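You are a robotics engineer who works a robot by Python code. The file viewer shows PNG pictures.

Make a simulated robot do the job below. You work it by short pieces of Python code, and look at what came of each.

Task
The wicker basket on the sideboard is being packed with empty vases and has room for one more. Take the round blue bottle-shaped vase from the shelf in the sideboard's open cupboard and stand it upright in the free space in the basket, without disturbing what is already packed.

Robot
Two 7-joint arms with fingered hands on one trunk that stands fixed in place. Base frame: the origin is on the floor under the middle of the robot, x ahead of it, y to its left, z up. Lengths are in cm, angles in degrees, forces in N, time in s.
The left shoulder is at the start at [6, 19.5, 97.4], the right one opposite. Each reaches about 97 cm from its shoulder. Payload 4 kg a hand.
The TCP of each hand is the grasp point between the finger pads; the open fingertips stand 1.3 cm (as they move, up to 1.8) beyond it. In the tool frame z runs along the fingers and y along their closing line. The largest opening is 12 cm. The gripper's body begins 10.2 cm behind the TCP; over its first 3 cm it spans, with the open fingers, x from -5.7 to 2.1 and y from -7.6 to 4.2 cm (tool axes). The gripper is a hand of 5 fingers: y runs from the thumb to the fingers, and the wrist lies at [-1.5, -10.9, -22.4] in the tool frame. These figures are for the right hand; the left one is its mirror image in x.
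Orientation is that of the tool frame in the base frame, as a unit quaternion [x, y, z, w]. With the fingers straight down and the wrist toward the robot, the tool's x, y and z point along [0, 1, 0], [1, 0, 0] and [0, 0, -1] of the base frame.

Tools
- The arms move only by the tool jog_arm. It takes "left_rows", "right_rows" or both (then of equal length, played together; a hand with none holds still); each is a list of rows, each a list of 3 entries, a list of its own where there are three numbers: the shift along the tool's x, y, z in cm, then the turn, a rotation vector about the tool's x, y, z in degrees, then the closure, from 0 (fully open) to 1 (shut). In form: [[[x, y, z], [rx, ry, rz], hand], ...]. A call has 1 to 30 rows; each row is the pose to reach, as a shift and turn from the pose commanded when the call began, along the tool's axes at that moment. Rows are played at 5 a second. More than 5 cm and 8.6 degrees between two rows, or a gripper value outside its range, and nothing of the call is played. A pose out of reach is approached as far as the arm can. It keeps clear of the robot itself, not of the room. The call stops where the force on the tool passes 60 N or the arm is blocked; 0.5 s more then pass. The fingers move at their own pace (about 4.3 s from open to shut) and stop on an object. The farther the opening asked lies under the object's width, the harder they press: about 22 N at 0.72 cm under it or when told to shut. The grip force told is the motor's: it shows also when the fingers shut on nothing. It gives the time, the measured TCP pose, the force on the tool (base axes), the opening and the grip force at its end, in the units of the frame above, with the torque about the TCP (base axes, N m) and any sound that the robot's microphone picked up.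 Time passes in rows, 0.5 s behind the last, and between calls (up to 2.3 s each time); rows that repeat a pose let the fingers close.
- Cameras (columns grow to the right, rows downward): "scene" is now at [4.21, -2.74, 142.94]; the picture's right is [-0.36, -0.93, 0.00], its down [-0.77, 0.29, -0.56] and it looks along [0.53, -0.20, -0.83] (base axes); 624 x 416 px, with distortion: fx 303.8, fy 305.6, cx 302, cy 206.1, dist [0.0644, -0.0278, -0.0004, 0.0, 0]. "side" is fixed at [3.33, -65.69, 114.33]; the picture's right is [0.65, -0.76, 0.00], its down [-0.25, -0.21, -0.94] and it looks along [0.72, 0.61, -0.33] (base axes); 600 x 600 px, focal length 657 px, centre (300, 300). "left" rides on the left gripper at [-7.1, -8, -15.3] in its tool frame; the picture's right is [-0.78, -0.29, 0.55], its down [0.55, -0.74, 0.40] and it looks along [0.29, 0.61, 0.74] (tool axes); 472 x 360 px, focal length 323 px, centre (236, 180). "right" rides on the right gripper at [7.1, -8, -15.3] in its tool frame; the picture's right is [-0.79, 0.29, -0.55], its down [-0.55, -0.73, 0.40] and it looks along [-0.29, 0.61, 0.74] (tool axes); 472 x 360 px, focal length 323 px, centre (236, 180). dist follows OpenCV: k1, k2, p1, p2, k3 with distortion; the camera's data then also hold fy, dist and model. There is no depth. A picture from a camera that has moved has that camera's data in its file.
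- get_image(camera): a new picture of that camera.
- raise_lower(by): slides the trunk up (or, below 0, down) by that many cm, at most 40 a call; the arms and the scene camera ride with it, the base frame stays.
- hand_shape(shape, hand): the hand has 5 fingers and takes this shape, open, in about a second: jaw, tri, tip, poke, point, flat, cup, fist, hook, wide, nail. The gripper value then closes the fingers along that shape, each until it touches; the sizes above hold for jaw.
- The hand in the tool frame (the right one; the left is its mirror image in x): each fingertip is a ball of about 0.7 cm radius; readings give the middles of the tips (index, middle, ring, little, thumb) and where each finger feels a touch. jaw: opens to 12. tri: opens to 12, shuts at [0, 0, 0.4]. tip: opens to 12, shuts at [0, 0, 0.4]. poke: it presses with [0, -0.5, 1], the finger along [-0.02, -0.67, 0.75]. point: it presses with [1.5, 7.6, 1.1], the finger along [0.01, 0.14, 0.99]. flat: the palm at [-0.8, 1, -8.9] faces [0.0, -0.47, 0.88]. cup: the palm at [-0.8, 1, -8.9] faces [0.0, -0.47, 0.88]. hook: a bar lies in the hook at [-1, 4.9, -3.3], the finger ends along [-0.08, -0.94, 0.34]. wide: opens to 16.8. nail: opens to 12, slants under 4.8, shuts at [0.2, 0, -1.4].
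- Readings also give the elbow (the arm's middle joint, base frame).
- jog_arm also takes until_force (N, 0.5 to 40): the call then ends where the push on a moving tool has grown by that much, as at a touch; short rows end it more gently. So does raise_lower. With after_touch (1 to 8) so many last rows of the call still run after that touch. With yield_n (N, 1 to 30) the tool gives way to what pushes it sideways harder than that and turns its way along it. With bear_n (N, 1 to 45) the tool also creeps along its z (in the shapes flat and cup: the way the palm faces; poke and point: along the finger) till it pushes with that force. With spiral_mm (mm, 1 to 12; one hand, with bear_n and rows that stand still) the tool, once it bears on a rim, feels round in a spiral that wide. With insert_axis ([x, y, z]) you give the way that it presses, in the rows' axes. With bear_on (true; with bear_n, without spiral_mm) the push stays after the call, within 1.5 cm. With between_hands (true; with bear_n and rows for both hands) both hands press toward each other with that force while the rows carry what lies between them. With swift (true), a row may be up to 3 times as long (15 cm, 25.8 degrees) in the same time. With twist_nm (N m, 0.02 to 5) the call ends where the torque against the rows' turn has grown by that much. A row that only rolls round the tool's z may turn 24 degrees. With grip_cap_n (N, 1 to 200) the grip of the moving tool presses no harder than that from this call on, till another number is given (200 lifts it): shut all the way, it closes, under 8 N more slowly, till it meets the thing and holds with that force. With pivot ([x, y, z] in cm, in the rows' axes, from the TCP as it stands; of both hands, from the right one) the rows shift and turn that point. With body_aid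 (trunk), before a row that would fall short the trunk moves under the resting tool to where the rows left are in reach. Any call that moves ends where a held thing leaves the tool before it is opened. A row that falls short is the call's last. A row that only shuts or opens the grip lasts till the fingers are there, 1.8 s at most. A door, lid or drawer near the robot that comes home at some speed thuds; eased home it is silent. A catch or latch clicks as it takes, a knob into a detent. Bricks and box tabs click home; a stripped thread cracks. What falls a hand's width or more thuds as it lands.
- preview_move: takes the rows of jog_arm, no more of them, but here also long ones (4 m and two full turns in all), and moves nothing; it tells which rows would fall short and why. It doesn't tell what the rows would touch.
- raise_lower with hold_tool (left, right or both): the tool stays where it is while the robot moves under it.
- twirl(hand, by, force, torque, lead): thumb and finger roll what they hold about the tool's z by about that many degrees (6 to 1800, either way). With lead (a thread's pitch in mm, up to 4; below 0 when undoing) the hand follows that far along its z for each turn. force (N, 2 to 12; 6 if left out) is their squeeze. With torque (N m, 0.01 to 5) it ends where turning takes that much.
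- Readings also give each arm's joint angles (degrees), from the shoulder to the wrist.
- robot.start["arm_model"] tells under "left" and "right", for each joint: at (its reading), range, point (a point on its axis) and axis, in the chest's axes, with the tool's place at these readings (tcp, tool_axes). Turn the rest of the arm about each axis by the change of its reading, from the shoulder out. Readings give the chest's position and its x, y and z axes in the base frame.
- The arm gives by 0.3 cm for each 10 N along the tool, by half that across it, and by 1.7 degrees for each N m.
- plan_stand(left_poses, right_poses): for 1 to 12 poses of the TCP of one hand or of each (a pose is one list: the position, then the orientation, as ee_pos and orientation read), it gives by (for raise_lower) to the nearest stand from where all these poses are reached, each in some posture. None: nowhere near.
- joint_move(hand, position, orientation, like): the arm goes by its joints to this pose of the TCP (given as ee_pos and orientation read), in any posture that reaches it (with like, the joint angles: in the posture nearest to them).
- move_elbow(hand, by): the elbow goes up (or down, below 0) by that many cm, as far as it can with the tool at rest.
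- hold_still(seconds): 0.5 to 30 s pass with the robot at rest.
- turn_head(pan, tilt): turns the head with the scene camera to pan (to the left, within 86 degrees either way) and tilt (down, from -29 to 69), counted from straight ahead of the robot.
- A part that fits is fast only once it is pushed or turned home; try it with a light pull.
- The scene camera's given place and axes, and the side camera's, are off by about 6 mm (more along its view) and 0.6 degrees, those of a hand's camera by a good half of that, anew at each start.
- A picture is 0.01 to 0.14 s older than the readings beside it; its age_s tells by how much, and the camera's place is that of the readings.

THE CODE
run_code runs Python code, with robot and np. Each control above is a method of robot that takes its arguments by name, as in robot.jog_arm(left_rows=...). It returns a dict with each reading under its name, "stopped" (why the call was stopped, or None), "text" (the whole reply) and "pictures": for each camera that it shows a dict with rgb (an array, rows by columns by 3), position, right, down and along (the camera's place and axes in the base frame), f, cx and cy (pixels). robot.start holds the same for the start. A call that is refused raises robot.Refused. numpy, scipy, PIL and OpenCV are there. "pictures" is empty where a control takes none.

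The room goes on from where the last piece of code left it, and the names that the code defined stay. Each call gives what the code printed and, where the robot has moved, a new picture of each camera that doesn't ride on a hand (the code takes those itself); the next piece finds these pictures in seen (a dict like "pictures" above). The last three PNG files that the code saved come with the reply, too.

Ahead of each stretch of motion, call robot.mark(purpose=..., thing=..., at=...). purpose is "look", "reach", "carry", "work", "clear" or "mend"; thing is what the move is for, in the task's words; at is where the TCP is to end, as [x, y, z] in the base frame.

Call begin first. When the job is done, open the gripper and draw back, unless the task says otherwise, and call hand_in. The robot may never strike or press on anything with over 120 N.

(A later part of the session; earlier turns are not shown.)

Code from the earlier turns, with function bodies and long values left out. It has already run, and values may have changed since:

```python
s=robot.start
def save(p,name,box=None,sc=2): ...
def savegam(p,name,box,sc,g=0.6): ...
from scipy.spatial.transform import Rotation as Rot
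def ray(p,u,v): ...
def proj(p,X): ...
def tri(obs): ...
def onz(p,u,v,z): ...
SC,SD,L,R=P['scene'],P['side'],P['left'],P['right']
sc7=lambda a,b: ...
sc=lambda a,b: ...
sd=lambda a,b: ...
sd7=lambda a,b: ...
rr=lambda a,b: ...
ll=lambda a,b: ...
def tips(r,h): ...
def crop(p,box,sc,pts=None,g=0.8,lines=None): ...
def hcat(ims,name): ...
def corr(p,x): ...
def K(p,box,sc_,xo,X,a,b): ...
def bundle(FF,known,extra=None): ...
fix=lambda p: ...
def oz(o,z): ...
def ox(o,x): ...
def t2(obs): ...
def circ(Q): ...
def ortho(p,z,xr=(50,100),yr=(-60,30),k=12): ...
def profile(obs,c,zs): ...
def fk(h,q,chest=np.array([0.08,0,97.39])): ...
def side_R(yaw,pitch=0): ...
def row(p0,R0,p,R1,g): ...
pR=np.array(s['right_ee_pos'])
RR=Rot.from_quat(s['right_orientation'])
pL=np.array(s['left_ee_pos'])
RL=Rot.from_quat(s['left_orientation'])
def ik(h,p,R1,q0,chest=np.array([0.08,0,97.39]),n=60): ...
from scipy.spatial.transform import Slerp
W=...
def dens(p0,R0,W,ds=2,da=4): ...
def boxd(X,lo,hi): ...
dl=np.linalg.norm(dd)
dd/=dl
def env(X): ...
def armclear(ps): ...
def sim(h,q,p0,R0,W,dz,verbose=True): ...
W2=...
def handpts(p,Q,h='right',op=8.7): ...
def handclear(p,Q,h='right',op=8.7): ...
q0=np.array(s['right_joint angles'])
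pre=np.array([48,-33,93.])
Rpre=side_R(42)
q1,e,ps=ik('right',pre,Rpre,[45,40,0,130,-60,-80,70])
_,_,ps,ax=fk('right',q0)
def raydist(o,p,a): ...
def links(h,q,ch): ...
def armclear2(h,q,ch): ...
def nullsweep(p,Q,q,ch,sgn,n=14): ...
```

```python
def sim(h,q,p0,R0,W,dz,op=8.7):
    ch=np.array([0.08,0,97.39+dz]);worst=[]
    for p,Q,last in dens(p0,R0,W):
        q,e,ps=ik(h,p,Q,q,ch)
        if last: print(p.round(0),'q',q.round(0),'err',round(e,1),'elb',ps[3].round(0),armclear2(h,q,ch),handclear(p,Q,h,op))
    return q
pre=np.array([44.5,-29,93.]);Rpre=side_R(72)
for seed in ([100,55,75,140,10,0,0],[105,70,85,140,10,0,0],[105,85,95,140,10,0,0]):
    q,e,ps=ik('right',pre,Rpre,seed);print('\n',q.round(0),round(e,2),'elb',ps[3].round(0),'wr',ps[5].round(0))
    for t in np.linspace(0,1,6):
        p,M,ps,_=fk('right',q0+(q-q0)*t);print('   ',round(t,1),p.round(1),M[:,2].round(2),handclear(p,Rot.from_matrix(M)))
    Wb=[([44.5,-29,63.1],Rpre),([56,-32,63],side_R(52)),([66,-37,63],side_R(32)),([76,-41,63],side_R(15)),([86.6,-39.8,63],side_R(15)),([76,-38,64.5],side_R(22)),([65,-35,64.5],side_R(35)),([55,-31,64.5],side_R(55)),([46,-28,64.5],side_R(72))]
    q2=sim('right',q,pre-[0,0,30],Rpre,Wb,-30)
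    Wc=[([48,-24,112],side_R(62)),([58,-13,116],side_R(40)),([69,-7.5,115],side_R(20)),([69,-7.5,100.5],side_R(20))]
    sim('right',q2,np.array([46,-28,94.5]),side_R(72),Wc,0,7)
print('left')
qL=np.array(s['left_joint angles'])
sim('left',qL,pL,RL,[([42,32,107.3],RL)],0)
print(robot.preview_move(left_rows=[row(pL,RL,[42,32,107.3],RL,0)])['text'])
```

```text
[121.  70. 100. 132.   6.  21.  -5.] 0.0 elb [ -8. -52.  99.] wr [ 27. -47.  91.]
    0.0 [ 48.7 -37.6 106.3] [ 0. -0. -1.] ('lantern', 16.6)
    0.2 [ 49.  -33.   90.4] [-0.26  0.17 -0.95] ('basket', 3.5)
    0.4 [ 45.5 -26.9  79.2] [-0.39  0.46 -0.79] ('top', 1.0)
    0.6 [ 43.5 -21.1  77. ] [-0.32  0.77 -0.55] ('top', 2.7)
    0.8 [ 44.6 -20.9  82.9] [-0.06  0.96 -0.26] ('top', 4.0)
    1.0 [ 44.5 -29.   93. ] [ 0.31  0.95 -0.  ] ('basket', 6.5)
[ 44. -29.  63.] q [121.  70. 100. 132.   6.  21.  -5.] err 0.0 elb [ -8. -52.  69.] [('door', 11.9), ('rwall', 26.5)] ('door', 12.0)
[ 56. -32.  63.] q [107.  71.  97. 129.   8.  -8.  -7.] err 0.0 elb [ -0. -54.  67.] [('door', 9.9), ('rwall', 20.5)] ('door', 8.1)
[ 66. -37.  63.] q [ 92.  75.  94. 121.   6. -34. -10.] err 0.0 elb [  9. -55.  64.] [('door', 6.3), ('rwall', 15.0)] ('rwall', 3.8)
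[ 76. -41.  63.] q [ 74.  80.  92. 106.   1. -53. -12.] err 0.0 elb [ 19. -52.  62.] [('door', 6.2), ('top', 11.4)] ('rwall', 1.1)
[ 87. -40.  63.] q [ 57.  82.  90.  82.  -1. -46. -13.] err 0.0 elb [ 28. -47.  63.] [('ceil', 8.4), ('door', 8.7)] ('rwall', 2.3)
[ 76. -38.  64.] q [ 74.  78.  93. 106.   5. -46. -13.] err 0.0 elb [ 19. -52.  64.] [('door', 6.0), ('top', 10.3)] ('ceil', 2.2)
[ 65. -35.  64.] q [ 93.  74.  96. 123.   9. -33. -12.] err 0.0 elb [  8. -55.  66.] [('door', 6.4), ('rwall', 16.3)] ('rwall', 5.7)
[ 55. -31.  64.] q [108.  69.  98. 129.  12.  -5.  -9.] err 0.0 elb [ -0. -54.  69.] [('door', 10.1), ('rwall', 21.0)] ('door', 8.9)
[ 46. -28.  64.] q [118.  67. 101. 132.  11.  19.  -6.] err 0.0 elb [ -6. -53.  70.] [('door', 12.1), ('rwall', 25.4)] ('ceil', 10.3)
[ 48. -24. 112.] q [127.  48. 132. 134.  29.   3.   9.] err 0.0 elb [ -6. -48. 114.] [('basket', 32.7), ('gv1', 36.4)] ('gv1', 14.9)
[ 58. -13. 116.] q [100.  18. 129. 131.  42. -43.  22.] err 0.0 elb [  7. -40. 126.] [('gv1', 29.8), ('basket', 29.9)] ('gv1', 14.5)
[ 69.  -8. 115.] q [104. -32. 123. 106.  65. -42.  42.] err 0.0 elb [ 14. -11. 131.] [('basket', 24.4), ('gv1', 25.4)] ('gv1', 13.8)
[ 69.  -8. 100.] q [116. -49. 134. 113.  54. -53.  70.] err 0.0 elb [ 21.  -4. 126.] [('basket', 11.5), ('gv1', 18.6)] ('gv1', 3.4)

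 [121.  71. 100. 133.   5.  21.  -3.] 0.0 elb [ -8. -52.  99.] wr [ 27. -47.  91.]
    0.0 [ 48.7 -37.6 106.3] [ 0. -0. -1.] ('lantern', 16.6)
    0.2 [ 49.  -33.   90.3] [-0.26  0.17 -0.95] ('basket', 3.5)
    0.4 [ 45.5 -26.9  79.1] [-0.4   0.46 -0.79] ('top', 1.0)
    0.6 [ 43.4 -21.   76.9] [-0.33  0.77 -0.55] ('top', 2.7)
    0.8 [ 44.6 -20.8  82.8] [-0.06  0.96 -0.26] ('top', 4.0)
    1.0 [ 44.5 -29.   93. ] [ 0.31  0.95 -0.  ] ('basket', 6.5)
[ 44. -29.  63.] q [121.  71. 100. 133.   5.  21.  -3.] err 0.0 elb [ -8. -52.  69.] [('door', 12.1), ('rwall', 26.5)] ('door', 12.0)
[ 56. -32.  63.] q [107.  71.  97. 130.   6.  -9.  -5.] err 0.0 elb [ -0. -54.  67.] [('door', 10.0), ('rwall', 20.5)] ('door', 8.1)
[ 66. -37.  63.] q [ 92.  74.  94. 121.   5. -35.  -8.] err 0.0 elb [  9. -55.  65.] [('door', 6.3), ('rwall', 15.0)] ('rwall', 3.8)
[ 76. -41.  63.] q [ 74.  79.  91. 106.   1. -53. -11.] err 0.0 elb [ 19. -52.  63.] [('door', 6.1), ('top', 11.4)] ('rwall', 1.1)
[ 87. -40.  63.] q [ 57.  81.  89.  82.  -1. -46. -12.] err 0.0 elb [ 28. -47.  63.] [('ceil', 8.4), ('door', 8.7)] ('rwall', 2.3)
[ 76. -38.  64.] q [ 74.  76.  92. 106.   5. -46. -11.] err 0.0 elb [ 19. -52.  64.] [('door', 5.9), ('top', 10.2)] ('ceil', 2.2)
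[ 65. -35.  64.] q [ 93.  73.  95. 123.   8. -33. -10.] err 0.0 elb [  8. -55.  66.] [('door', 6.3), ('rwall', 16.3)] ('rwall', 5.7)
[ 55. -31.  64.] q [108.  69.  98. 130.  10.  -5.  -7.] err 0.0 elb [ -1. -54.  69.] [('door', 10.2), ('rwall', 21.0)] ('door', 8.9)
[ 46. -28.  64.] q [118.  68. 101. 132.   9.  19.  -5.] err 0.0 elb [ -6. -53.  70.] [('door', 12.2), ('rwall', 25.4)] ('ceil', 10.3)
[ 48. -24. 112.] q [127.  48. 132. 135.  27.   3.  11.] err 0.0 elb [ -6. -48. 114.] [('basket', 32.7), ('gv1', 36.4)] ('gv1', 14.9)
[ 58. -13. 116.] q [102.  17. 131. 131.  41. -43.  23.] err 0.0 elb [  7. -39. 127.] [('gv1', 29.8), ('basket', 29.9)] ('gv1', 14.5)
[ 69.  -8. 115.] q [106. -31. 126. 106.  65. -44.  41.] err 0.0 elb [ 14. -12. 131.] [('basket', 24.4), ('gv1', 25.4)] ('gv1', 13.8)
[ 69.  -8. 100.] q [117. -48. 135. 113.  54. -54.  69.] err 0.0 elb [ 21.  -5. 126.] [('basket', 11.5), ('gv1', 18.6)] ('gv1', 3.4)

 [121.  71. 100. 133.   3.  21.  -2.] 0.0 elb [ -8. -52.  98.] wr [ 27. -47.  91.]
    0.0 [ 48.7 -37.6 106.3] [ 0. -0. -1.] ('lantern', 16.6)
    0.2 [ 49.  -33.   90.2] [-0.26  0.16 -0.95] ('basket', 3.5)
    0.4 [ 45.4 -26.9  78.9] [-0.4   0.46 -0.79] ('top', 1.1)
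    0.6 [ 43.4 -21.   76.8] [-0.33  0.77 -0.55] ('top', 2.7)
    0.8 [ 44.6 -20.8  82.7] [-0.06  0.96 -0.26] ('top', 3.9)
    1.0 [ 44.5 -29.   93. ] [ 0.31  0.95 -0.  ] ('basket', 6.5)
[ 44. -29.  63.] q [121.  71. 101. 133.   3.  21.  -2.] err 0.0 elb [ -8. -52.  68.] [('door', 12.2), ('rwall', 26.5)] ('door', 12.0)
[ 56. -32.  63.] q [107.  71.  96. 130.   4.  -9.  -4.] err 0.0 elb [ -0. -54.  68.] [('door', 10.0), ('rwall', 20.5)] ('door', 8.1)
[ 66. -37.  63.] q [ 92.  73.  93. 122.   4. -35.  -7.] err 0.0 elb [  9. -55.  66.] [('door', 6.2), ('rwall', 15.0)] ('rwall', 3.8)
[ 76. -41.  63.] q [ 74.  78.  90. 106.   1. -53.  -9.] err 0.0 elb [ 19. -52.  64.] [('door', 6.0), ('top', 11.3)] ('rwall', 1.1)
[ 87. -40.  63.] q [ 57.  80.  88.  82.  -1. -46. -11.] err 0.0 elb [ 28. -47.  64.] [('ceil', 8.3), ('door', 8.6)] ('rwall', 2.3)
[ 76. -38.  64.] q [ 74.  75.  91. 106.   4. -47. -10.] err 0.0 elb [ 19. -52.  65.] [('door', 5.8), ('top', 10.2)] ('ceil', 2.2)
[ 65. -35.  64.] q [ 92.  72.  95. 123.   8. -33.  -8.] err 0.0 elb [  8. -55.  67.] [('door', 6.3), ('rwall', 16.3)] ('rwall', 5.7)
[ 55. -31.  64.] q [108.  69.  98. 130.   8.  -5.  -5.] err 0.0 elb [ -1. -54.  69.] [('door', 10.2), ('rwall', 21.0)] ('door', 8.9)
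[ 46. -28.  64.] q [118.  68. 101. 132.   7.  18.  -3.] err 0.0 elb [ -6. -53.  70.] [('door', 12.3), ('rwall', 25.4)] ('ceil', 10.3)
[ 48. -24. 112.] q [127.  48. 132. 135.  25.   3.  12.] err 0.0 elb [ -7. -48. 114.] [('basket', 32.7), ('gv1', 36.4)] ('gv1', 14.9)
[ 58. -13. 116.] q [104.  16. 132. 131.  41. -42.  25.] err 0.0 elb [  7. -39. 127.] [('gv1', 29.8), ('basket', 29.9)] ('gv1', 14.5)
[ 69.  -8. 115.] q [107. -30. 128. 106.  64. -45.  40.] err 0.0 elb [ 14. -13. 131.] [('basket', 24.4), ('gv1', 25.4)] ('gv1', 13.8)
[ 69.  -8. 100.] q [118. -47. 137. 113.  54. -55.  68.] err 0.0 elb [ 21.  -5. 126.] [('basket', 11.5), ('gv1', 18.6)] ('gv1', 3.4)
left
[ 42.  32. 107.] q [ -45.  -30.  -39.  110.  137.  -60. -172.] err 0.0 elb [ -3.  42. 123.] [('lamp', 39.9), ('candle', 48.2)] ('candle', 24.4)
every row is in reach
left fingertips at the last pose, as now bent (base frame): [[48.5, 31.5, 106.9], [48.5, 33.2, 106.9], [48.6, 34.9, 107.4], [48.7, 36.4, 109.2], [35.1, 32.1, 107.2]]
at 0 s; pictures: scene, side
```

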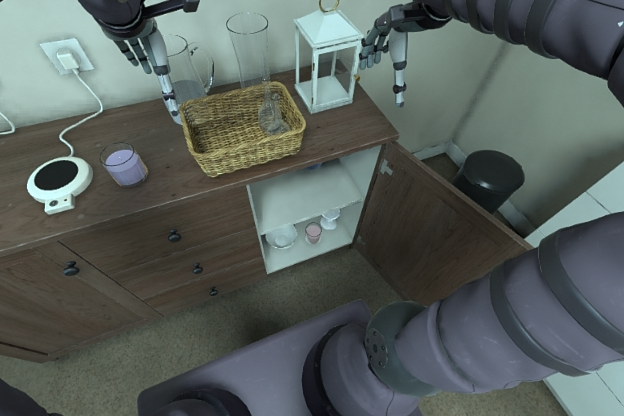

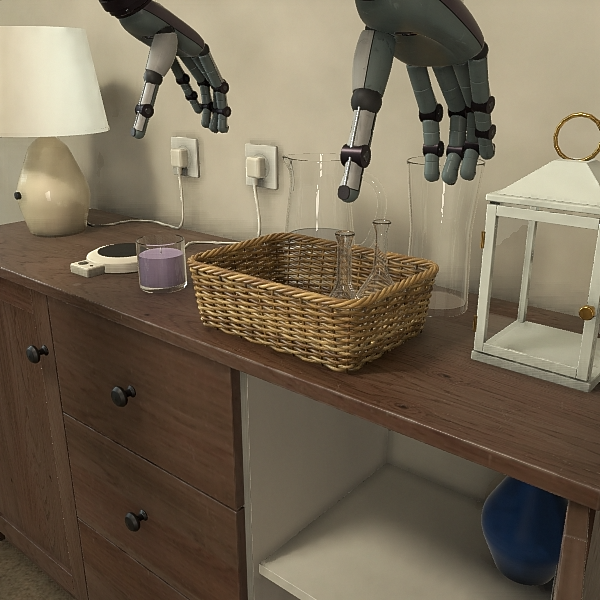

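```python
pre=np.array([44.5,-30,93.]);Rpre=side_R(70)
qq,e,_=ik('right',pre,Rpre,[50,20,0,140,-60,-65,70])
cands=nullsweep(pre,Rpre,qq,np.array([.08,0,97.39]),1,8)
for q in cands:
    ps=fk('right',q)[2];print('\n',q.round(0),'elb',ps[3].round(0),'wr',ps[5].round(0))
    o=[]
    for t in np.linspace(0,1,11):
        p,M,ps,_=fk('right',q0+(q-q0)*t);o.append((p[2],handclear(p,Rot.from_matrix(M))[1],p[0]))
    print('  joint path minz, clear',np.min(o,0).round(1),'maxx',np.max(o,0)[2].round(1))
    Wb=[([56,-31,63],side_R(50)),([66,-35,63],side_R(32)),([76,-38,63],side_R(18)),([86.6,-39.8,63],side_R(15)),([76,-37,64.5],side_R(20)),([65,-34,64.5],side_R(35)),([55,-31,64.5],side_R(55)),([46,-29,64.5],side_R(70))]
    q2=sim('right',q,pre-[0,0,30],Rpre,Wb,-30,7)
    Wc=[([48,-24,112],side_R(66)),([58,-13,116],side_R(45)),([69,-7.5,115],side_R(20)),([69,-7.5,100.5],side_R(20))]
    sim('right',q2,np.array([46,-29,104.5]),side_R(70),Wc,10,7)
print('left')
RLp=Rot.from_euler('z',30,degrees=True)*RL
sim('left',qL,pL,RL,[([48,32,117],RLp)],0)
```

```text
door', 8.9)
[ 46. -29.  64.] q [114.  32.  70. 144. -96. -48.  97.] err 0.0 elb [  1. -48.  88.] [('door', 12.8), ('rwall', 25.7)] ('ceil', 11.1)
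[ 48. -24. 112.] q [129.  23. 102. 147. -71. -45.  94.] err 3.9 elb [  1. -42. 134.] [('basket', 33.3), ('gv1', 36.9)] ('gv1', 14.7)
[ 58. -13. 116.] q [ 72.  13.  90. 142.  14. -52.  49.] err 0.0 elb [ 12. -37. 138.] [('gv1', 29.3), ('basket', 29.6)] ('gv1', 14.6)
[ 69.  -8. 115.] q [ 24.  44.  65. 116.  32. -88.  17.] err 0.0 elb [ 30. -35. 128.] [('basket', 24.4), ('gv1', 25.4)] ('gv1', 13.8)
[ 69.  -8. 100.] q [ 22.  59.  52. 118.  15. -97.  26.] err 0.0 elb [ 36. -33. 119.] [('basket', 11.5), ('gv1', 18.6)] ('gv1', 3.4)

 [ 119.   43.   73.  144. -106.  -40.  100.] elb [ -3. -50. 113.] wr [ 27. -47.  92.]
  joint path minz, clear [78.7  0.  44.5] maxx 53.5
[ 56. -31.  63.] q [ 99.  41.  76. 141. -43. -40.  58.] err 0.0 elb [  6. -51.  84.] [('door', 12.7), ('rwall', 21.5)] ('door', 9.3)
[ 66. -35.  63.] q [ 76.  41.  66. 127. -13. -51.  41.] err 0.0 elb [ 15. -50.  84.] [('door', 11.8), ('rwall', 16.5)] ('rwall', 6.2)
[ 76. -38.  63.] q [ 59.  49.  60. 107.   2. -57.  28.] err 0.0 elb [ 23. -48.  80.] [('door', 10.2), ('ceil', 11.2)] ('ceil', 3.7)
[ 87. -40.  63.] q [ 45.  59.  56.  81.   5. -48.  21.] err 0.0 elb [ 30. -44.  76.] [('ceil', 7.1), ('top', 8.0)] ('ceil', 3.7)
[ 76. -37.  64.] q [ 59.  47.  61. 108.   3. -55.  28.] err 0.0 elb [ 23. -47.  81.] [('ceil', 10.1), ('top', 10.2)] ('ceil', 2.2)
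[ 65. -34.  64.] q [ 79.  39.  69. 129. -15. -48.  43.] err 0.0 elb [ 14. -49.  85.] [('door', 13.2), ('rwall', 17.1)] ('top', 6.4)
[ 55. -31.  64.] q [105.  44.  81. 140. -53. -32.  65.] err 0.0 elb [  3. -51.  82.] [('door', 12.4), ('rwall', 21.0)] ('door', 8.9)
[ 46. -29.  64.] q [ 120.   51.   80.  144. -108.  -29.  102.] err 0.0 elb [ -5. -51.  79.] [('door', 12.8), ('rwall', 25.7)] ('ceil', 11.1)
[ 48. -24. 112.] q [122.  50. 107. 147. -59. -17.  76.] err 3.5 elb [ -5. -50. 121.] [('basket', 33.1), ('gv1', 36.8)] ('gv1', 14.7)
[ 58. -13. 116.] q [ 76.  19.  95. 141.  16. -52.  41.] err 0.0 elb [ 12. -40. 136.] [('gv1', 29.3), ('basket', 29.6)] ('gv1', 14.6)
[ 69.  -8. 115.] q [ 25.  45.  66. 116.  31. -89.  15.] err 0.0 elb [ 31. -35. 127.] [('basket', 24.4), ('gv1', 25.4)] ('gv1', 13.8)
[ 69.  -8. 100.] q [ 23.  60.  53. 118.  15. -97.  25.] err 0.0 elb [ 36. -34. 119.] [('basket', 11.5), ('gv1', 18.6)] ('gv1', 3.4)

 [ 123.   58.   78.  143. -120.  -27.  109.] elb [ -7. -51. 105.] wr [ 27. -47.  92.]
  joint path minz, clear [74.3  0.  44.5] maxx 52.6
[ 56. -31.  63.] q [ 104.  115.   95.  140. -142.   33.  106.] err 0.0 elb [  2. -45.  43.] [('base', 7.9), ('door', 16.1)] ('door', 9.3)
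[ 66. -35.  63.] q [  85.  118.  101.  126. -164.   44.  122.] err 2.9 elb [ 13. -43.  42.] [('base', 5.9), ('door', 14.8)] ('rwall', 6.2)
[ 76. -38.  63.] q [  68.  118.  105.  108. -164.   50.  138.] err 12.9 elb [ 21. -40.  43.] [('base', 6.0), ('ceil', 15.6)] ('ceil', 3.7)
[ 87. -40.  63.] q [  59.   94.   83.   84. -164.   47.  172.] err 15.2 elb [ 27. -45.  55.] [('door', 10.9), ('shelf', 11.6)] ('ceil', 3.7)
[ 76. -37.  64.] q [  74.   93.   83.  110. -164.   54.  171.] err 15.2 elb [ 19. -49.  54.] [('door', 9.0), ('rwall', 15.9)] ('ceil', 2.2)
[ 65. -34.  64.] q [  85.  118.  101.  128. -164.   44.  121.] err 1.6 elb [ 12. -43.  42.] [('base', 6.0), ('door', 15.3)] ('top', 6.4)
[ 55. -31.  64.] q [ 106.  102.   94.  139. -136.   23.  111.] err 0.0 elb [ -0. -49.  49.] [('door', 14.5), ('base', 15.6)] ('door', 8.9)
[ 46. -29.  64.] q [ 121.   61.   82.  143. -118.  -22.  110.] err 0.0 elb [ -7. -52.  74.] [('door', 12.8), ('rwall', 25.7)] ('ceil', 11.1)
[ 48. -24. 112.] q [ 113.   83.  100.  147. -127.   13.  122.] err 2.9 elb [ -4. -53. 101.] [('door', 27.4), ('basket', 32.4)] ('gv1', 14.7)
[ 58. -13. 116.] q [  66.  106.   98.  146. -164.   73.  141.] err 5.5 elb [ 23. -44.  89.] [('door', 18.0), ('gv1', 28.2)] ('gv1', 14.6)
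[ 69.  -8. 115.] q [  40.   75.   73.  125. -164.   98.  172.] err 10.3 elb [ 35. -40. 108.] [('basket', 22.3), ('gv1', 23.6)] ('gv1', 13.8)
[ 69.  -8. 100.] q [  47.   82.   56.  129. -164.   96.  172.] err 21.7 elb [ 32. -42. 102.] [('basket', 11.5), ('top', 17.1)] ('gv1', 3.4)

 [ 123.   68.   80.  141. -139.  -20.  124.] elb [ -9. -52.  99.] wr [ 27. -47.  92.]
  joint path minz, clear [72.3  0.  44.5] maxx 52.9
[ 56. -31.  63.] q [ 105.  106.   90.  138. -152.   26.  120.] err 0.0 elb [  1. -48.  47.] [('base', 13.0), ('door', 16.1)] ('door', 9.3)
[ 66. -35.  63.] q [  85.  118.  101.  126. -164.   44.  122.] err 2.9 elb [ 13. -43.  42.] [('base', 5.9), ('door', 14.8)] ('rwall', 6.2)
[ 76. -38.  63.] q [  68.  118.  105.  108. -164.   50.  138.] err 12.9 elb [ 21. -40.  43.] [('base', 6.0), ('ceil', 15.6)] ('ceil', 3.7)
[ 87. -40.  63.] q [  59.   94.   83.   84. -164.   47.  172.] err 15.2 elb [ 27. -45.  55.] [('door', 10.9), ('shelf', 11.6)] ('ceil', 3.7)
[ 76. -37.  64.] q [  74.   93.   83.  110. -164.   54.  171.] err 15.2 elb [ 19. -49.  54.] [('door', 9.0), ('rwall', 15.9)] ('ceil', 2.2)
[ 65. -34.  64.] q [  85.  118.  101.  128. -164.   44.  121.] err 1.6 elb [ 12. -43.  42.] [('base', 6.0), ('door', 15.3)] ('top', 6.4)
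[ 55. -31.  64.] q [ 106.  102.   94.  139. -136.   23.  111.] err 0.0 elb [ -0. -49.  49.] [('door', 14.5), ('base', 15.6)] ('door', 8.9)
[ 46. -29.  64.] q [ 121.   61.   82.  143. -118.  -22.  110.] err 0.0 elb [ -7. -52.  74.] [('door', 12.8), ('rwall', 25.7)] ('ceil', 11.1)
[ 48. -24. 112.] q [ 113.   83.  100.  147. -127.   13.  122.] err 2.9 elb [ -4. -53. 101.] [('door', 27.4), ('basket', 32.4)] ('gv1', 14.7)
[ 58. -13. 116.] q [  66.  106.   98.  146. -164.   73.  141.] err 5.5 elb [ 23. -44.  89.] [('door', 18.0), ('gv1', 28.2)] ('gv1', 14.6)
[ 69.  -8. 115.] q [  40.   75.   73.  125. -164.   98.  172.] err 10.3 elb [ 35. -40. 108.] [('basket', 22.3), ('gv1', 23.6)] ('gv1', 13.8)
[ 69.  -8. 100.] q [  47.   82.   56.  129. -164.   96.  172.] err 21.7 elb [ 32. -42. 102.] [('basket', 11.5), ('top', 17.1)] ('gv1', 3.4)

 [ 123.   76.   80.  137. -161.  -19.  143.] elb [ -9. -51.  94.] wr [ 27. -47.  92.]
  joint path minz, clear [72.   0.  44.5] maxx 54.3
[ 56. -31.  63.] q [ 106.   99.   86.  136. -164.   20.  135.] err 0.0 elb [ -0. -50.  50.] [('door', 15.0), ('base', 16.8)] ('door', 9.3)
[ 66. -35.  63.] q [  85.  118.  101.  126. -164.   44.  122.] err 2.9 elb [ 13. -43.  42.] [('base', 5.9), ('door', 14.8)] ('rwall', 6.2)
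[ 76. -38.  63.] q [  68.  118.  105.  108. -164.   50.  138.] err 12.9 elb [ 21. -40.  43.] [('base', 6.0), ('ceil', 15.6)] ('ceil', 3.7)
[ 87. -40.  63.] q [  59.   94.   83.   84. -164.   47.  172.] err 15.2 elb [ 27. -45.  55.] [('door', 10.9), ('shelf', 11.6)] ('ceil', 3.7)
[ 76. -37.  64.] q [  74.   93.   83.  110. -164.   54.  171.] err 15.2 elb [ 19. -49.  54.] [('door', 9.0), ('rwall', 15.9)] ('ceil', 2.2)
[ 65. -34.  64.] q [  85.  118.  101.  128. -164.   44.  121.] err 1.6 elb [ 12. -43.  42.] [('base', 6.0), ('door', 15.3)] ('top', 6.4)
[ 55. -31.  64.] q [ 106.  102.   94.  139. -136.   23.  111.] err 0.0 elb [ -0. -49.  49.] [('door', 14.5), ('base', 15.6)] ('door', 8.9)
[ 46. -29.  64.] q [ 121.   61.   82.  143. -118.  -22.  110.] err 0.0 elb [ -7. -52.  74.] [('door', 12.8), ('rwall', 25.7)] ('ceil', 11.1)
[ 48. -24. 112.] q [ 113.   83.  100.  147. -127.   13.  122.] err 2.9 elb [ -4. -53. 101.] [('door', 27.4), ('basket', 32.4)] ('gv1', 14.7)
[ 58. -13. 116.] q [  66.  106.   98.  146. -164.   73.  141.] err 5.5 elb [ 23. -44.  89.] [('door', 18.0), ('gv1', 28.2)] ('gv1', 14.6)
[ 69.  -8. 115.] q [  40.   75.   73.  125. -164.   98.  172.] err 10.3 elb [ 35. -40. 108.] [('basket', 22.3), ('gv1', 23.6)] ('gv1', 13.8)
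[ 69.  -8. 100.] q [  47.   82.   56.  129. -164.   96.  172.] err 21.7 elb [ 32. -42. 102.] [('basket', 11.5), ('top', 17.1)] ('gv1', 3.4)
left
[ 48.  32. 117.] q [  20.  -11.   18.   89.  148.  -66. -154.] err 0.0 elb [  3.  29. 131.] [('lamp', 39.2), ('candle', 52.1)] ('lamp', 22.3)
at 0 s; pictures: none, as the robot has not moved
```

```python
ch0=np.array([.08,0,97.39])
_,_,ps,ax=fk('right',q0)
ln=[np.linspace(a,b,30) for a,b in links('right',q0,ch0)]
im=crop(fix(SC),(330,-40,700,416),3,np.r_[ps,np.linspace(ps[1],ps[3],15)],lines=ln);im.save('a.png')
print(links('right',q0,ch0)[0][1],links('right',q0,ch0)[1][0],ps[3])
for dz in(-30,-20):
    Wp=[([45,-30,63],side_R(70)),([56,-31,63],side_R(50)),([66,-35,63],side_R(32)),([76,-38,63],side_R(18)),([86.6,-39.8,63],side_R(15)),([76,-37,64.5],side_R(20)),([65,-34,64.5],side_R(35)),([55,-31,64.5],side_R(55)),([46,-29,64.5],side_R(70))]
    Wp=[(np.array(p)-[0,0,dz],Q) for p,Q in Wp]+[([48,-26,112],side_R(66)),([58,-13,116],side_R(45)),([69,-7.5,115],side_R(20)),([69,-7.5,100.5],side_R(20))]
    print(dz,robot.preview_move(right_rows=[row(pR,RR,p,Q,0.3) for p,Q in Wp])['text'])
```

```text
[ -1.06260161 -29.67486778 130.40197125] [  3.15675559 -31.40942621 134.55133319] [  2.61414251 -30.1991684  131.01968749]
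-30 every row is in reach
right fingertips at the last pose, as now bent (base frame): [[71.7, -13.6, 101.2], [71.7, -13.6, 99.5], [71.2, -13.9, 97.8], [69.6, -14.6, 96.3], [66.8, -1.1, 100.6]]
-20 every row is in reach
right fingertips at the last pose, as now bent (base frame): [[71.7, -13.6, 101.2], [71.7, -13.6, 99.5], [71.2, -13.9, 97.8], [69.6, -14.6, 96.3], [66.8, -1.1, 100.6]]
at 0 s; pictures: scene, side, a.png
```

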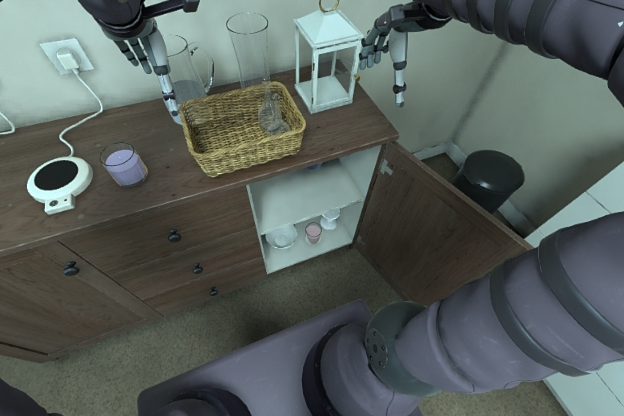

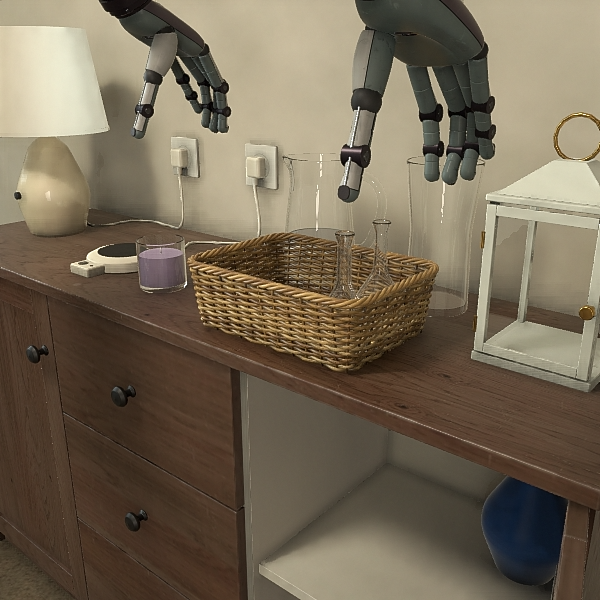

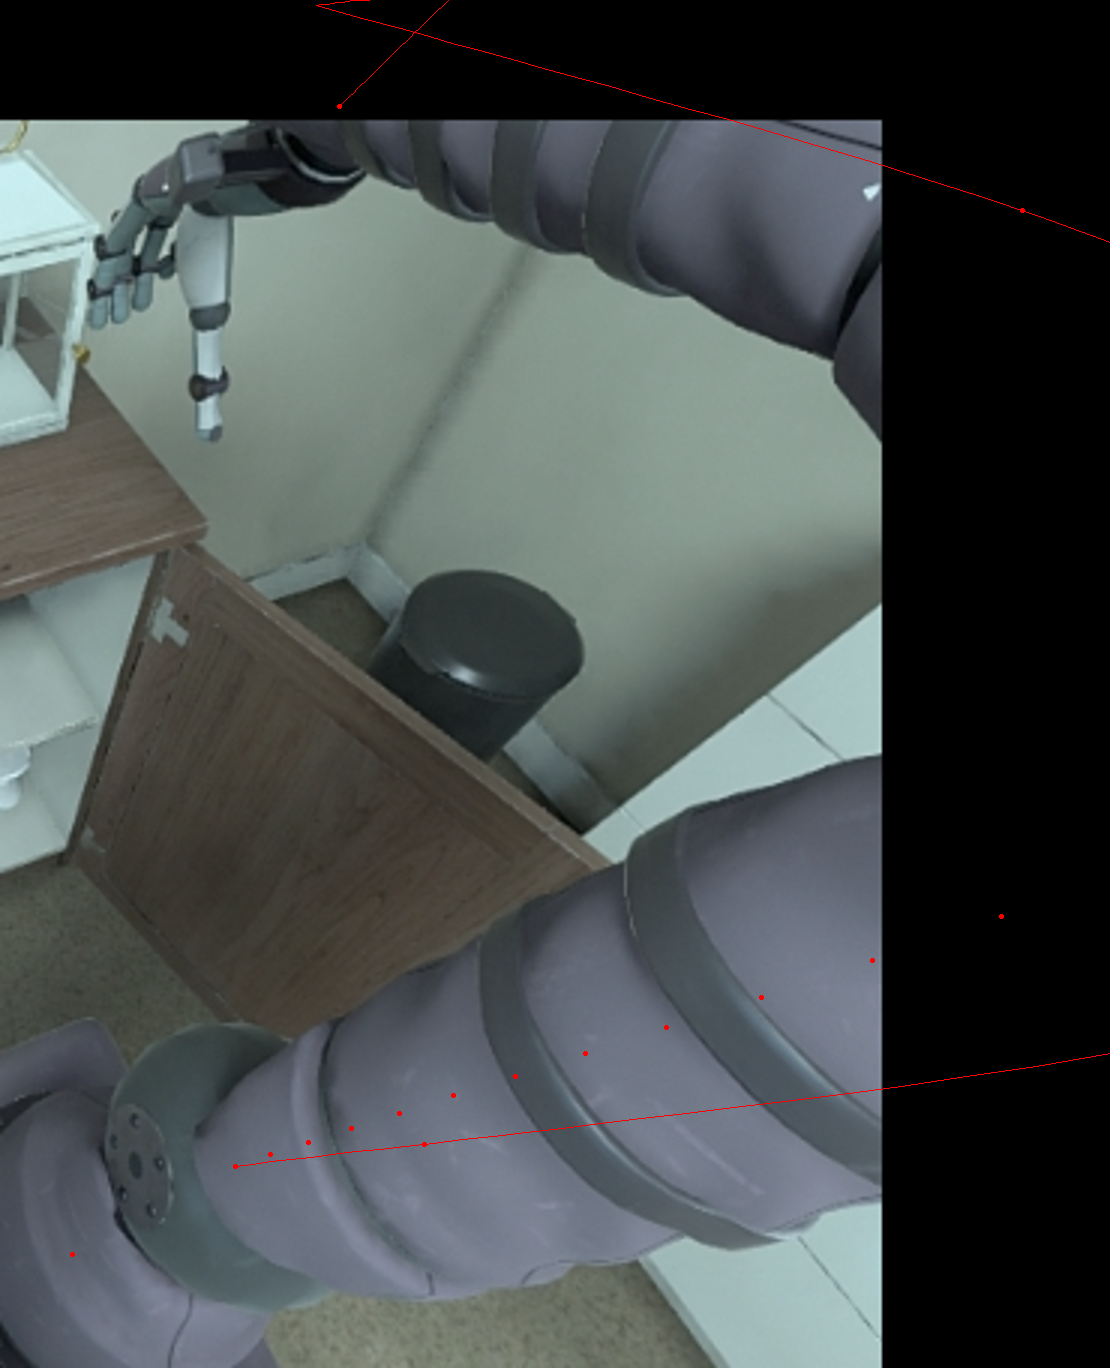

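```python
base=[([45,-30,93],side_R(70)),([56,-31,93],side_R(50)),([66,-35,93],side_R(32)),([76,-38,93],side_R(18)),([86.6,-39.8,93],side_R(15))]
for name,extra in [('farther',[([100,-40,93],side_R(15))]),('yaw0',[([86.6,-39.8,93],side_R(-10))]),('yaw40',[([86.6,-39.8,93],side_R(40))]),('pitchup',[([86.6,-39.8,97],side_R(15,-15))]),
   ('left',[([80,-5,93],side_R(15))]),
   ('roll+',[([86.6,-39.8,93],side_R(15)*Rot.from_rotvec(np.radians(a)*np.array([0,.603,.7975]))) for a in(50,100,150)]),
   ('roll-',[([86.6,-39.8,93],side_R(15)*Rot.from_rotvec(np.radians(-a)*np.array([0,.603,.7975]))) for a in(50,100,150)])]:
    print(name,robot.preview_move(right_rows=[row(pR,RR,p,Q,0.3) for p,Q in base+extra])['text'].split('right fingertips')[0])
for q in cands[:5]:
    ps=fk('right',q)[2];o=[]
    for t in np.linspace(0,1,11):
        p,M,_,_=fk('right',q0+(q-q0)*t);o.append((p[2],handclear(p,Rot.from_matrix(M))[1],p[0]))
    print(q.round(0),'elb',ps[3].round(0),np.min(o,0).round(1))
```

```text
farther right hand would fall short: row 6 (row 6: the arm is stretched; short by 0.4 cm and 0.0 degrees; another posture of the arm reaches the last pose; with body_aid the robot looks for a place from which the rows are in reach)

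yaw0 right hand would fall short: row 6 (row 6: joint 1, 2 at its end (1 is at the shoulder); short by 0.1 cm and 10.0 degrees; another posture of the arm reaches the last pose; with body_aid the robot looks for a place from which the rows are in reach)

yaw40 every row is in reach

pitchup every row is in reach

left right hand would fall short: row 6 (row 6: joint 5, 7 at its end (1 is at the shoulder); short by 12.2 cm and 1.0 degrees; another posture of the arm reaches the last pose; with body_aid the robot looks for a place from which the rows are in reach)

roll+ right hand would fall short: row 7, 8 (row 7: joint 7 at its end (1 is at the shoulder); short by 0.1 cm and 174.0 degrees; another posture of the arm reaches the last pose; with body_aid the robot looks for a place from which the rows are in reach)

roll- right hand would fall short: row 8 (row 8: joint 1, 2 at its end (1 is at the shoulder); short by 0.2 cm and 37.0 degrees; another posture of the arm reaches the last pose; with body_aid the robot looks for a place from which the rows are in reach)

[ 54.  15.   0. 144. -89. -78.  95.] elb [ 13. -40. 125.] [90.   5.8 44.5]
[ 74.  16.  21. 144. -91. -73.  95.] elb [ 11. -42. 124.] [89.1  5.  44.5]
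[ 94.  19.  42. 144. -94. -66.  95.] elb [  8. -44. 123.] [87.   2.9 44.5]
[110.  28.  61. 144. -98. -55.  96.] elb [  3. -47. 120.] [83.5  0.  44.5]
[ 119.   43.   73.  144. -106.  -40.  100.] elb [ -3. -50. 113.] [78.7  0.  44.5]
at 0 s; pictures: scene, side
```

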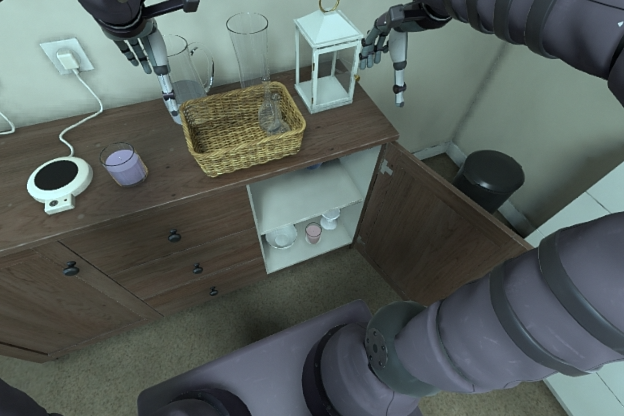

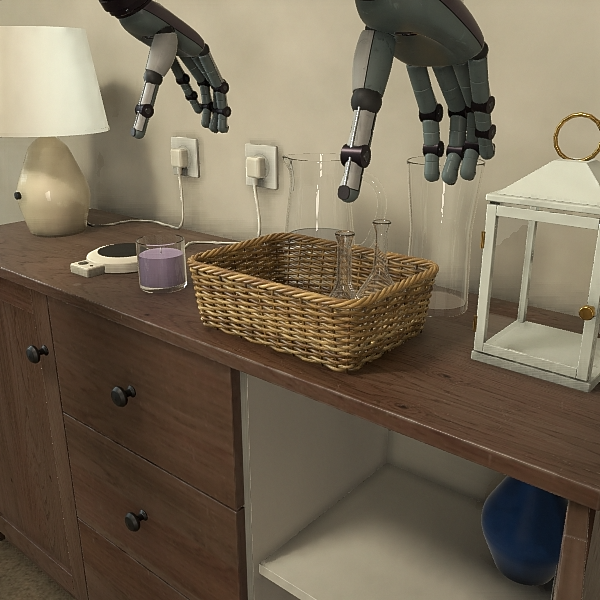

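```python
def probes(first):
    b=first+base[1:]
    for name,extra in [('plain',[]),('yaw0',[([86.6,-39.8,93],side_R(-10))]),('left',[([80,-5,93],side_R(15))]),
       ('roll+',[([86.6,-39.8,93],side_R(15)*Rot.from_rotvec(np.radians(a)*np.array([0,.603,.7975]))) for a in(50,100,150)]),
       ('roll-',[([86.6,-39.8,93],side_R(15)*Rot.from_rotvec(np.radians(-a)*np.array([0,.603,.7975]))) for a in(50,100,150)])]:
        print('  ',name,len(b),robot.preview_move(right_rows=[row(pR,RR,p,Q,0.3) for p,Q in b+extra])['text'].split('right fingertips')[0].strip())
pre=np.array([46,-31,94.]);Rpre=side_R(68)
qt,e,ps=ik('right',pre,Rpre,[80,22,30,142,-88,-70,92]);print(qt.round(0),e,ps[3],ps[5])
off=pR-fk('right',q0)[0]
first=[]
for t in np.linspace(0,1,17)[1:]:
    p,M,_,_=fk('right',q0+(qt-q0)*t);first.append((p+off*(1-t),Rot.from_matrix(M)))
for p,Q in first[1::2]:print(p.round(1),handclear(p,Q))
probes(first)
```

```text
[ 81.  16.  30. 143. -89. -70.  96.] 0.001097747134983981 [  9.82688411 -42.16050314 124.31833396] [ 27.55517639 -47.67643476  92.50484526]
[ 52.2 -41.6 102.5] ('lantern', 12.7)
[ 54.7 -44.2  99.2] ('lantern', 10.2)
[ 56.3 -45.1  95.8] ('lantern', 8.8)
[ 56.8 -44.   92.8] ('lantern', 8.5)
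[ 56.  -41.4  90.5] ('top', 8.5)
[ 53.8 -37.8  89.7] ('top', 6.2)
[ 50.5 -34.   90.9] ('top', 5.8)
[ 46. -31.  94.] ('basket', 7.5)
   plain 20 every row is in reach
   yaw0 20 every row is in reach
   left 20 every row is in reach
   roll+ 20 every row is in reach
   roll- 20 every row is in reach
at 0 s; pictures: scene, side
```

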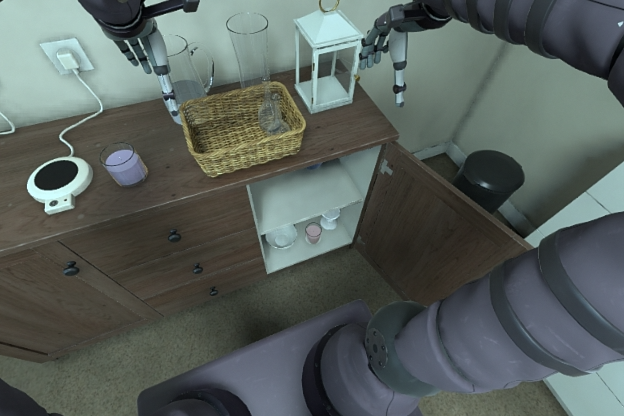

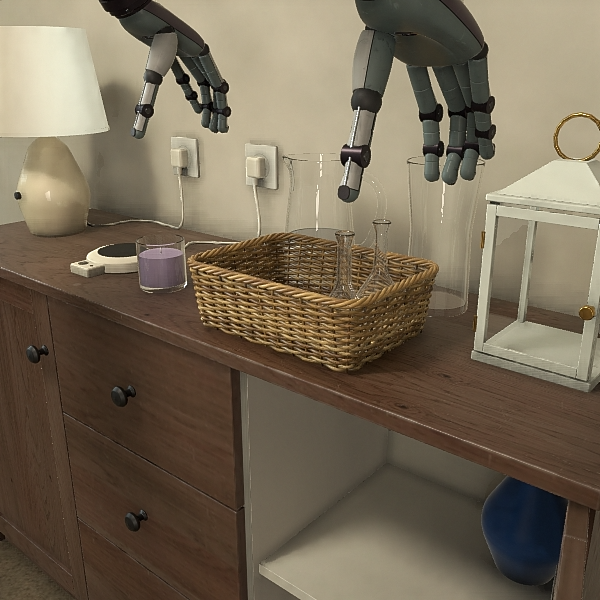

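```python
def ease(n,a=.25):
    t=np.linspace(0,1,2001);v=np.clip(np.minimum(t,1-t)/a,0,1);v=.15+.85*v*v*(3-2*v);c=np.cumsum(v);c=(c-c[0])/(c[-1]-c[0])
    return np.interp(np.arange(1,n+1)/n,t,c)
def steps(p0,R0,W):
    a=[];b=[]
    for p,Q in W:
        a.append(np.linalg.norm(np.array(p)-p0));b.append(np.degrees((R0.inv()*Q).magnitude()));p0,R0=np.array(p),Q
    return round(max(a),2),round(max(b),2)
pre=np.array([45.5,-31.5,94.]);Rpre=side_R(68)
qt,e,ps=ik('right',pre,Rpre,qt)
ts=ease(20,.2);first=[];lf=[]
for t in ts:
    p,M,_,_=fk('right',q0+(qt-q0)*t);first.append((p+off*(1-t),Rot.from_matrix(M)))
    lf.append((pL+(np.array([48,32,117])-pL)*t,Rot.from_euler('z',30*t,degrees=True)*RL))
first[-1]=(pre,Rpre)
print(steps(pR,RR,first),steps(pL,RL,lf));probes(first)
rrows=[row(pR,RR,p,Q,.25*t) for (p,Q),t in zip(first,ts)];lrows=[row(pL,RL,p,Q,0) for p,Q in lf]
pv=robot.preview_move(left_rows=lrows,right_rows=rrows)['text'];print(pv)
if pv.startswith('every row'):
    robot.mark(purpose='reach',thing='blue vase',at=[float(a) for a in pre])
    r=robot.jog_arm(left_rows=lrows,right_rows=rrows);print(r['text'])
```

```text
(np.float64(2.73), np.float64(9.56)) (np.float64(2.05), np.float64(1.81))
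   plain 24 every row is in reach
   yaw0 24 every row is in reach
   left 24 every row is in reach
   roll+ 24 every row is in reach
   roll- 24 every row is in reach
every row is in reach
left fingertips at the last pose, as now bent (base frame): [[53.9, 34.9, 116.6], [53.1, 36.4, 116.6], [52.3, 37.9, 117.1], [51.6, 39.3, 118.9], [42.0, 28.7, 116.9]]
right fingertips at the last pose, as now bent (base frame): [[51.8, -33.5, 94.7], [51.8, -33.5, 93.0], [51.7, -34.0, 91.3], [51.1, -35.7, 89.8], [39.3, -28.8, 94.1]]
Traceback (most recent call last):
  File "code17", line 22, in <module>
    r=robot.jog_arm(left_rows=lrows,right_rows=rrows);print(r['text'])
Refused: row 15 steps farther than a row can; nothing moved
at 0 s; pictures: scene, side
```

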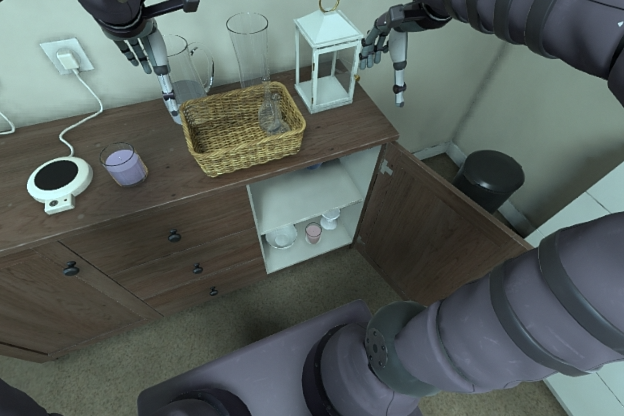

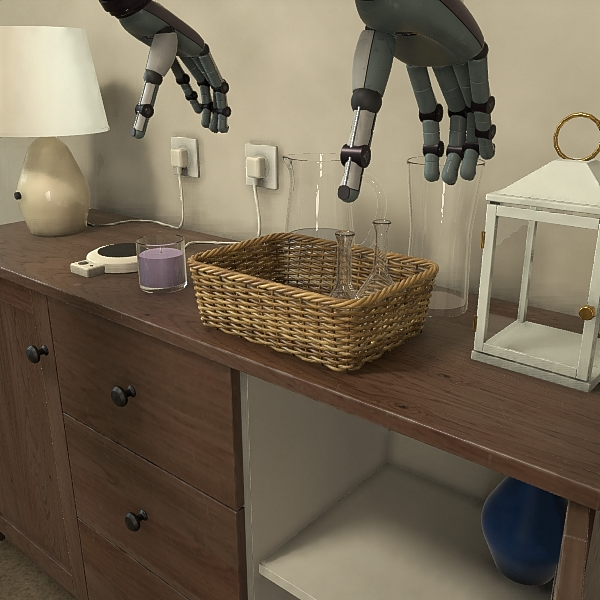

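```python
ts=ease(24,.15);first=[];lf=[]
for t in ts:
    p,M,_,_=fk('right',q0+(qt-q0)*t);first.append((p+off*(1-t),Rot.from_matrix(M)))
    lf.append((pL+(np.array([48,32,117])-pL)*t,Rot.from_euler('z',30*t,degrees=True)*RL))
first[-1]=(pre,Rpre)
print(steps(pR,RR,first))
rrows=[row(pR,RR,p,Q,.25*t) for (p,Q),t in zip(first,ts)];lrows=[row(pL,RL,p,Q,0) for p,Q in lf]
pv=robot.preview_move(right_rows=rrows+[row(pR,RR,p,Q,.25) for p,Q in base[1:]+[([86.6,-39.8,93],side_R(-10)),([80,-5,93],side_R(15))]])['text'];print(pv)
if pv.startswith('every row') and steps(pR,RR,first)[1]<8.5:
    robot.mark(purpose='reach',thing='blue vase',at=[float(a) for a in pre])
    r=robot.jog_arm(left_rows=lrows,right_rows=rrows);print(r['text'])
```

```text
(np.float64(2.29), np.float64(7.95))
every row is in reach
right fingertips at the last pose, as now bent (base frame): [[82.1, -11.3, 93.7], [82.1, -11.3, 92.0], [81.7, -11.6, 90.3], [80.0, -12.1, 88.8], [78.4, 1.5, 93.1]]
time: 6.2
left_ee_pos: [47.77, 32.06, 117.15]
left_orientation: [0.5, 0.866, -0.001, 0.002]
left_force: [1.2, -0.4, -0.5]
left_torque: [-0.04, 0.0, -0.01]
left_finger_gap: 11.97
left_grasp_force: 0.0
left_shape: jaw
left_fingertips: [[-0.61, 6.69, 0.53], [1.08, 6.77, 0.5], [2.77, 6.8, 0.0], [4.29, 6.92, -1.82], [-0.01, -6.69, 0.23]]
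left_joint angles: [18.5, -12.2, 15.8, 90.0, 147.9, -66.3, -154.2]
left_elbow: [2.8, 29.3, 131.45]
right_ee_pos: [45.34, -31.37, 94.14]
right_orientation: [0.587, 0.395, 0.586, -0.395]
right_force: [0.3, 0.3, 0.5]
right_torque: [0.02, -0.02, -0.01]
right_finger_gap: 9.04
right_grasp_force: 0.0
right_shape: jaw
right_fingertips: [[0.63, 5.32, 0.49], [-1.07, 5.24, 0.52], [-2.7, 5.42, 0.1], [-4.15, 5.56, -1.48], [0.03, -5.32, 0.33]]
right_joint angles: [56.6, 12.8, 3.3, 143.1, -88.0, -77.0, 97.1]
right_elbow: [12.58, -39.83, 125.82]
left joints allow a turn about the tool's z of: [10.0, -70.0]
right joints allow a turn about the tool's z of: [50.0, -290.0]
trunk travel left (down, up): [-39.6, 19.4]
chest position: [0.05, -0.03, 97.55]
chest axes: [[1.0, 0.0, -0.0007], [0.0, 1.0, 0.0004], [0.0007, -0.0004, 1.0]]
head pan, tilt: [-20.8, 55.5]
at 6 s; pictures: scene, side
```

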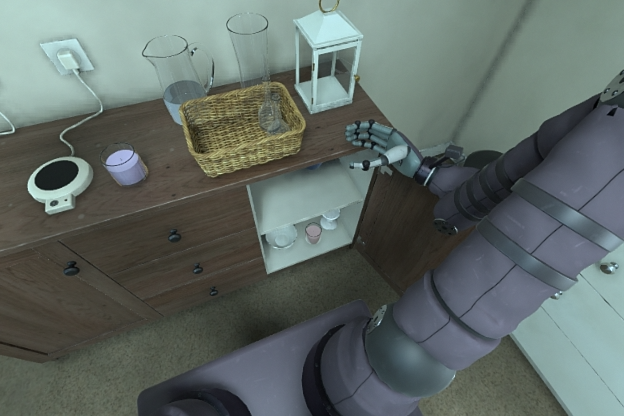

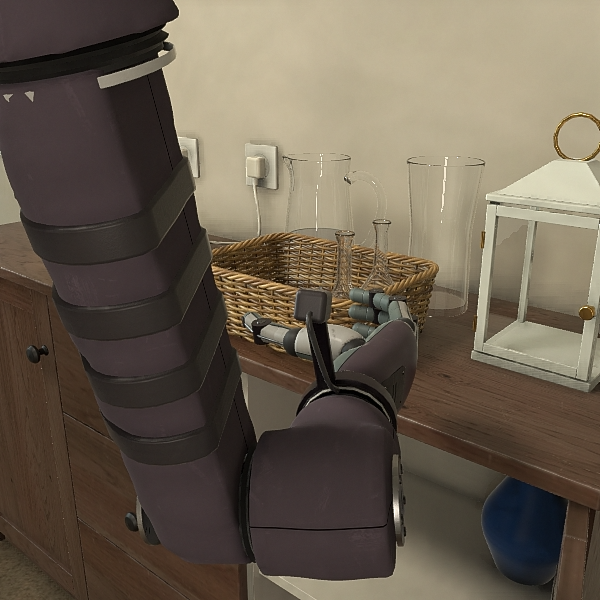

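```python
qn=np.array(r['right_joint angles'])
for dz in(-30,-35,-39):
  for pitch in(0,-10):
    for zg in (62.5,65):
        ch=np.array([.08,0,97.5+dz]);q=qn.copy()
        W=[([56,-32,zg-2],side_R(50,pitch/3)),([66,-35,zg],side_R(32,pitch/1.5)),([76,-38,zg],side_R(18,pitch)),([86.6,-39.8,zg],side_R(15,pitch))]
        for p,Q,last in dens(pre+[0,0,dz],Rpre,W): q,e,ps=ik('right',p,Q,q,ch)
        print(dz,pitch,zg,q.round(0),ps[3].round(0),armclear2('right',q,ch))
S1={c:dict(seen[c],name=c) for c in seen}
_,_,ps,ax=fk('right',qn)
print('forearm',[raydist((S1['side'],u,v),ps[4],ax[4]) for u,v in[(20,230),(90,380),(135,490),(196,175),(240,370),(255,440)]])
print('j6',[raydist((S1['side'],u,v),ps[5],ax[5]) for u,v in[(320,578),(280,430)]])
print('cam top',t2([(S1['side'],313,292),(S1['scene'],455,150)]))
print('j6 cap',t2([(S1['side'],398,500),(S1['scene'],470,190)]),ps[5],ax[5])
```

```text
-30 0 62.5 [ 22.  50.  18.  79.  11. -48.  49.] [ 34. -36.  83.] [('top', 6.0), ('ceil', 6.1)]
-30 0 65 [ 21.  47.  17.  79.  13. -46.  48.] [ 33. -35.  84.] [('ceil', 4.3), ('top', 4.3)]
-30 -10 62.5 [ 26.  55.  23.  78.   1. -58.  57.] [ 34. -37.  80.] [('top', 8.9), ('ceil', 9.0)]
-30 -10 65 [ 25.  53.  22.  79.   3. -56.  57.] [ 34. -36.  81.] [('top', 7.2), ('ceil', 7.3)]
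-35 0 62.5 [ 20.  45.  16.  79.  16. -44.  47.] [ 32. -35.  81.] [('ceil', 6.7), ('top', 6.8)]
-35 0 65 [ 19.  43.  16.  79.  18. -42.  45.] [ 31. -35.  82.] [('ceil', 4.8), ('top', 5.1)]
-35 -10 62.5 [ 23.  50.  21.  79.   5. -54.  56.] [ 33. -36.  78.] [('ceil', 9.7), ('top', 9.7)]
-35 -10 65 [ 22.  47.  20.  79.   7. -52.  55.] [ 33. -36.  79.] [('ceil', 7.9), ('top', 8.1)]
-39 0 62.5 [ 18.  41.  16.  78.  20. -40.  43.] [ 31. -34.  79.] [('ceil', 7.2), ('top', 7.6)]
-39 0 65 [ 18.  39.  16.  77.  23. -38.  41.] [ 30. -34.  80.] [('ceil', 5.2), ('top', 5.7)]
-39 -10 62.5 [ 22.  46.  20.  79.   9. -51.  55.] [ 32. -35.  76.] [('ceil', 10.3), ('top', 10.5)]
-39 -10 65 [ 21.  44.  20.  79.  11. -49.  53.] [ 31. -35.  77.] [('ceil', 8.5), ('top', 8.8)]
forearm [(np.float64(3.8), np.float64(6.1)), (np.float64(3.5), np.float64(13.7)), (np.float64(3.5), np.float64(20.8)), (np.float64(3.4), np.float64(5.9)), (np.float64(3.2), np.float64(16.0)), (np.float64(3.0), np.float64(20.6))]
j6 [(np.float64(3.8), np.float64(0.6)), (np.float64(3.7), np.float64(2.6))]
cam top (array([ 30.89, -43.42, 102.34]), [0.06, 0.06])
j6 cap (array([ 28.29, -50.4 ,  92.08]), [1.14, 1.14]) [ 26.75533945 -48.04357865  92.81128381] [-0.51167756  0.8500032  -0.12522233]
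at 6 s; pictures: none, as the robot has not moved
```

```python
robot.mark(purpose='reach',thing='blue vase',at=[45.4,-31.4,60.1])
r=robot.raise_lower(by=-34);print(r['text'])
def snap(cs=('scene','side','right')):
    return {c:dict(robot.get_image(camera=c)['pictures'][c],name=c) for c in cs}
S2=snap(('scene','side','right','left'))
crop(S2['right'],(0,0,472,360),3).save('a.png')
```

```text
time: 10.9
left_ee_pos: [47.82, 31.99, 83.18]
left_orientation: [0.5, 0.866, -0.001, 0.002]
left_force: [-0.7, -0.3, -0.3]
left_torque: [-0.03, 0.0, 0.0]
left_finger_gap: 11.97
left_grasp_force: 0.1
left_shape: jaw
left_fingertips: [[-0.61, 6.69, 0.53], [1.08, 6.77, 0.5], [2.77, 6.8, 0.0], [4.29, 6.92, -1.82], [-0.01, -6.69, 0.23]]
left_joint angles: [19.5, -12.3, 16.6, 89.9, 148.2, -66.3, -154.4]
left_elbow: [2.53, 29.12, 97.22]
right_ee_pos: [45.36, -31.37, 60.29]
right_orientation: [0.587, 0.395, 0.586, -0.395]
right_force: [0.4, 0.0, 0.2]
right_torque: [0.01, 0.02, 0.0]
right_finger_gap: 9.04
right_grasp_force: 0.0
right_shape: jaw
right_fingertips: [[0.63, 5.32, 0.49], [-1.07, 5.24, 0.52], [-2.7, 5.42, 0.1], [-4.15, 5.56, -1.48], [0.03, -5.32, 0.33]]
right_joint angles: [57.0, 12.7, 3.8, 143.1, -88.0, -76.9, 97.1]
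right_elbow: [12.05, -39.71, 91.58]
trunk travel left (down, up): [-5.6, 53.4]
chest position: [0.07, 0.01, 63.43]
chest axes: [[1.0, 0.0, -0.0008], [0.0, 1.0, 0.0004], [0.0008, -0.0004, 1.0]]
head pan, tilt: [-20.8, 55.5]
at 11 s; pictures: scene, side, a.png
```

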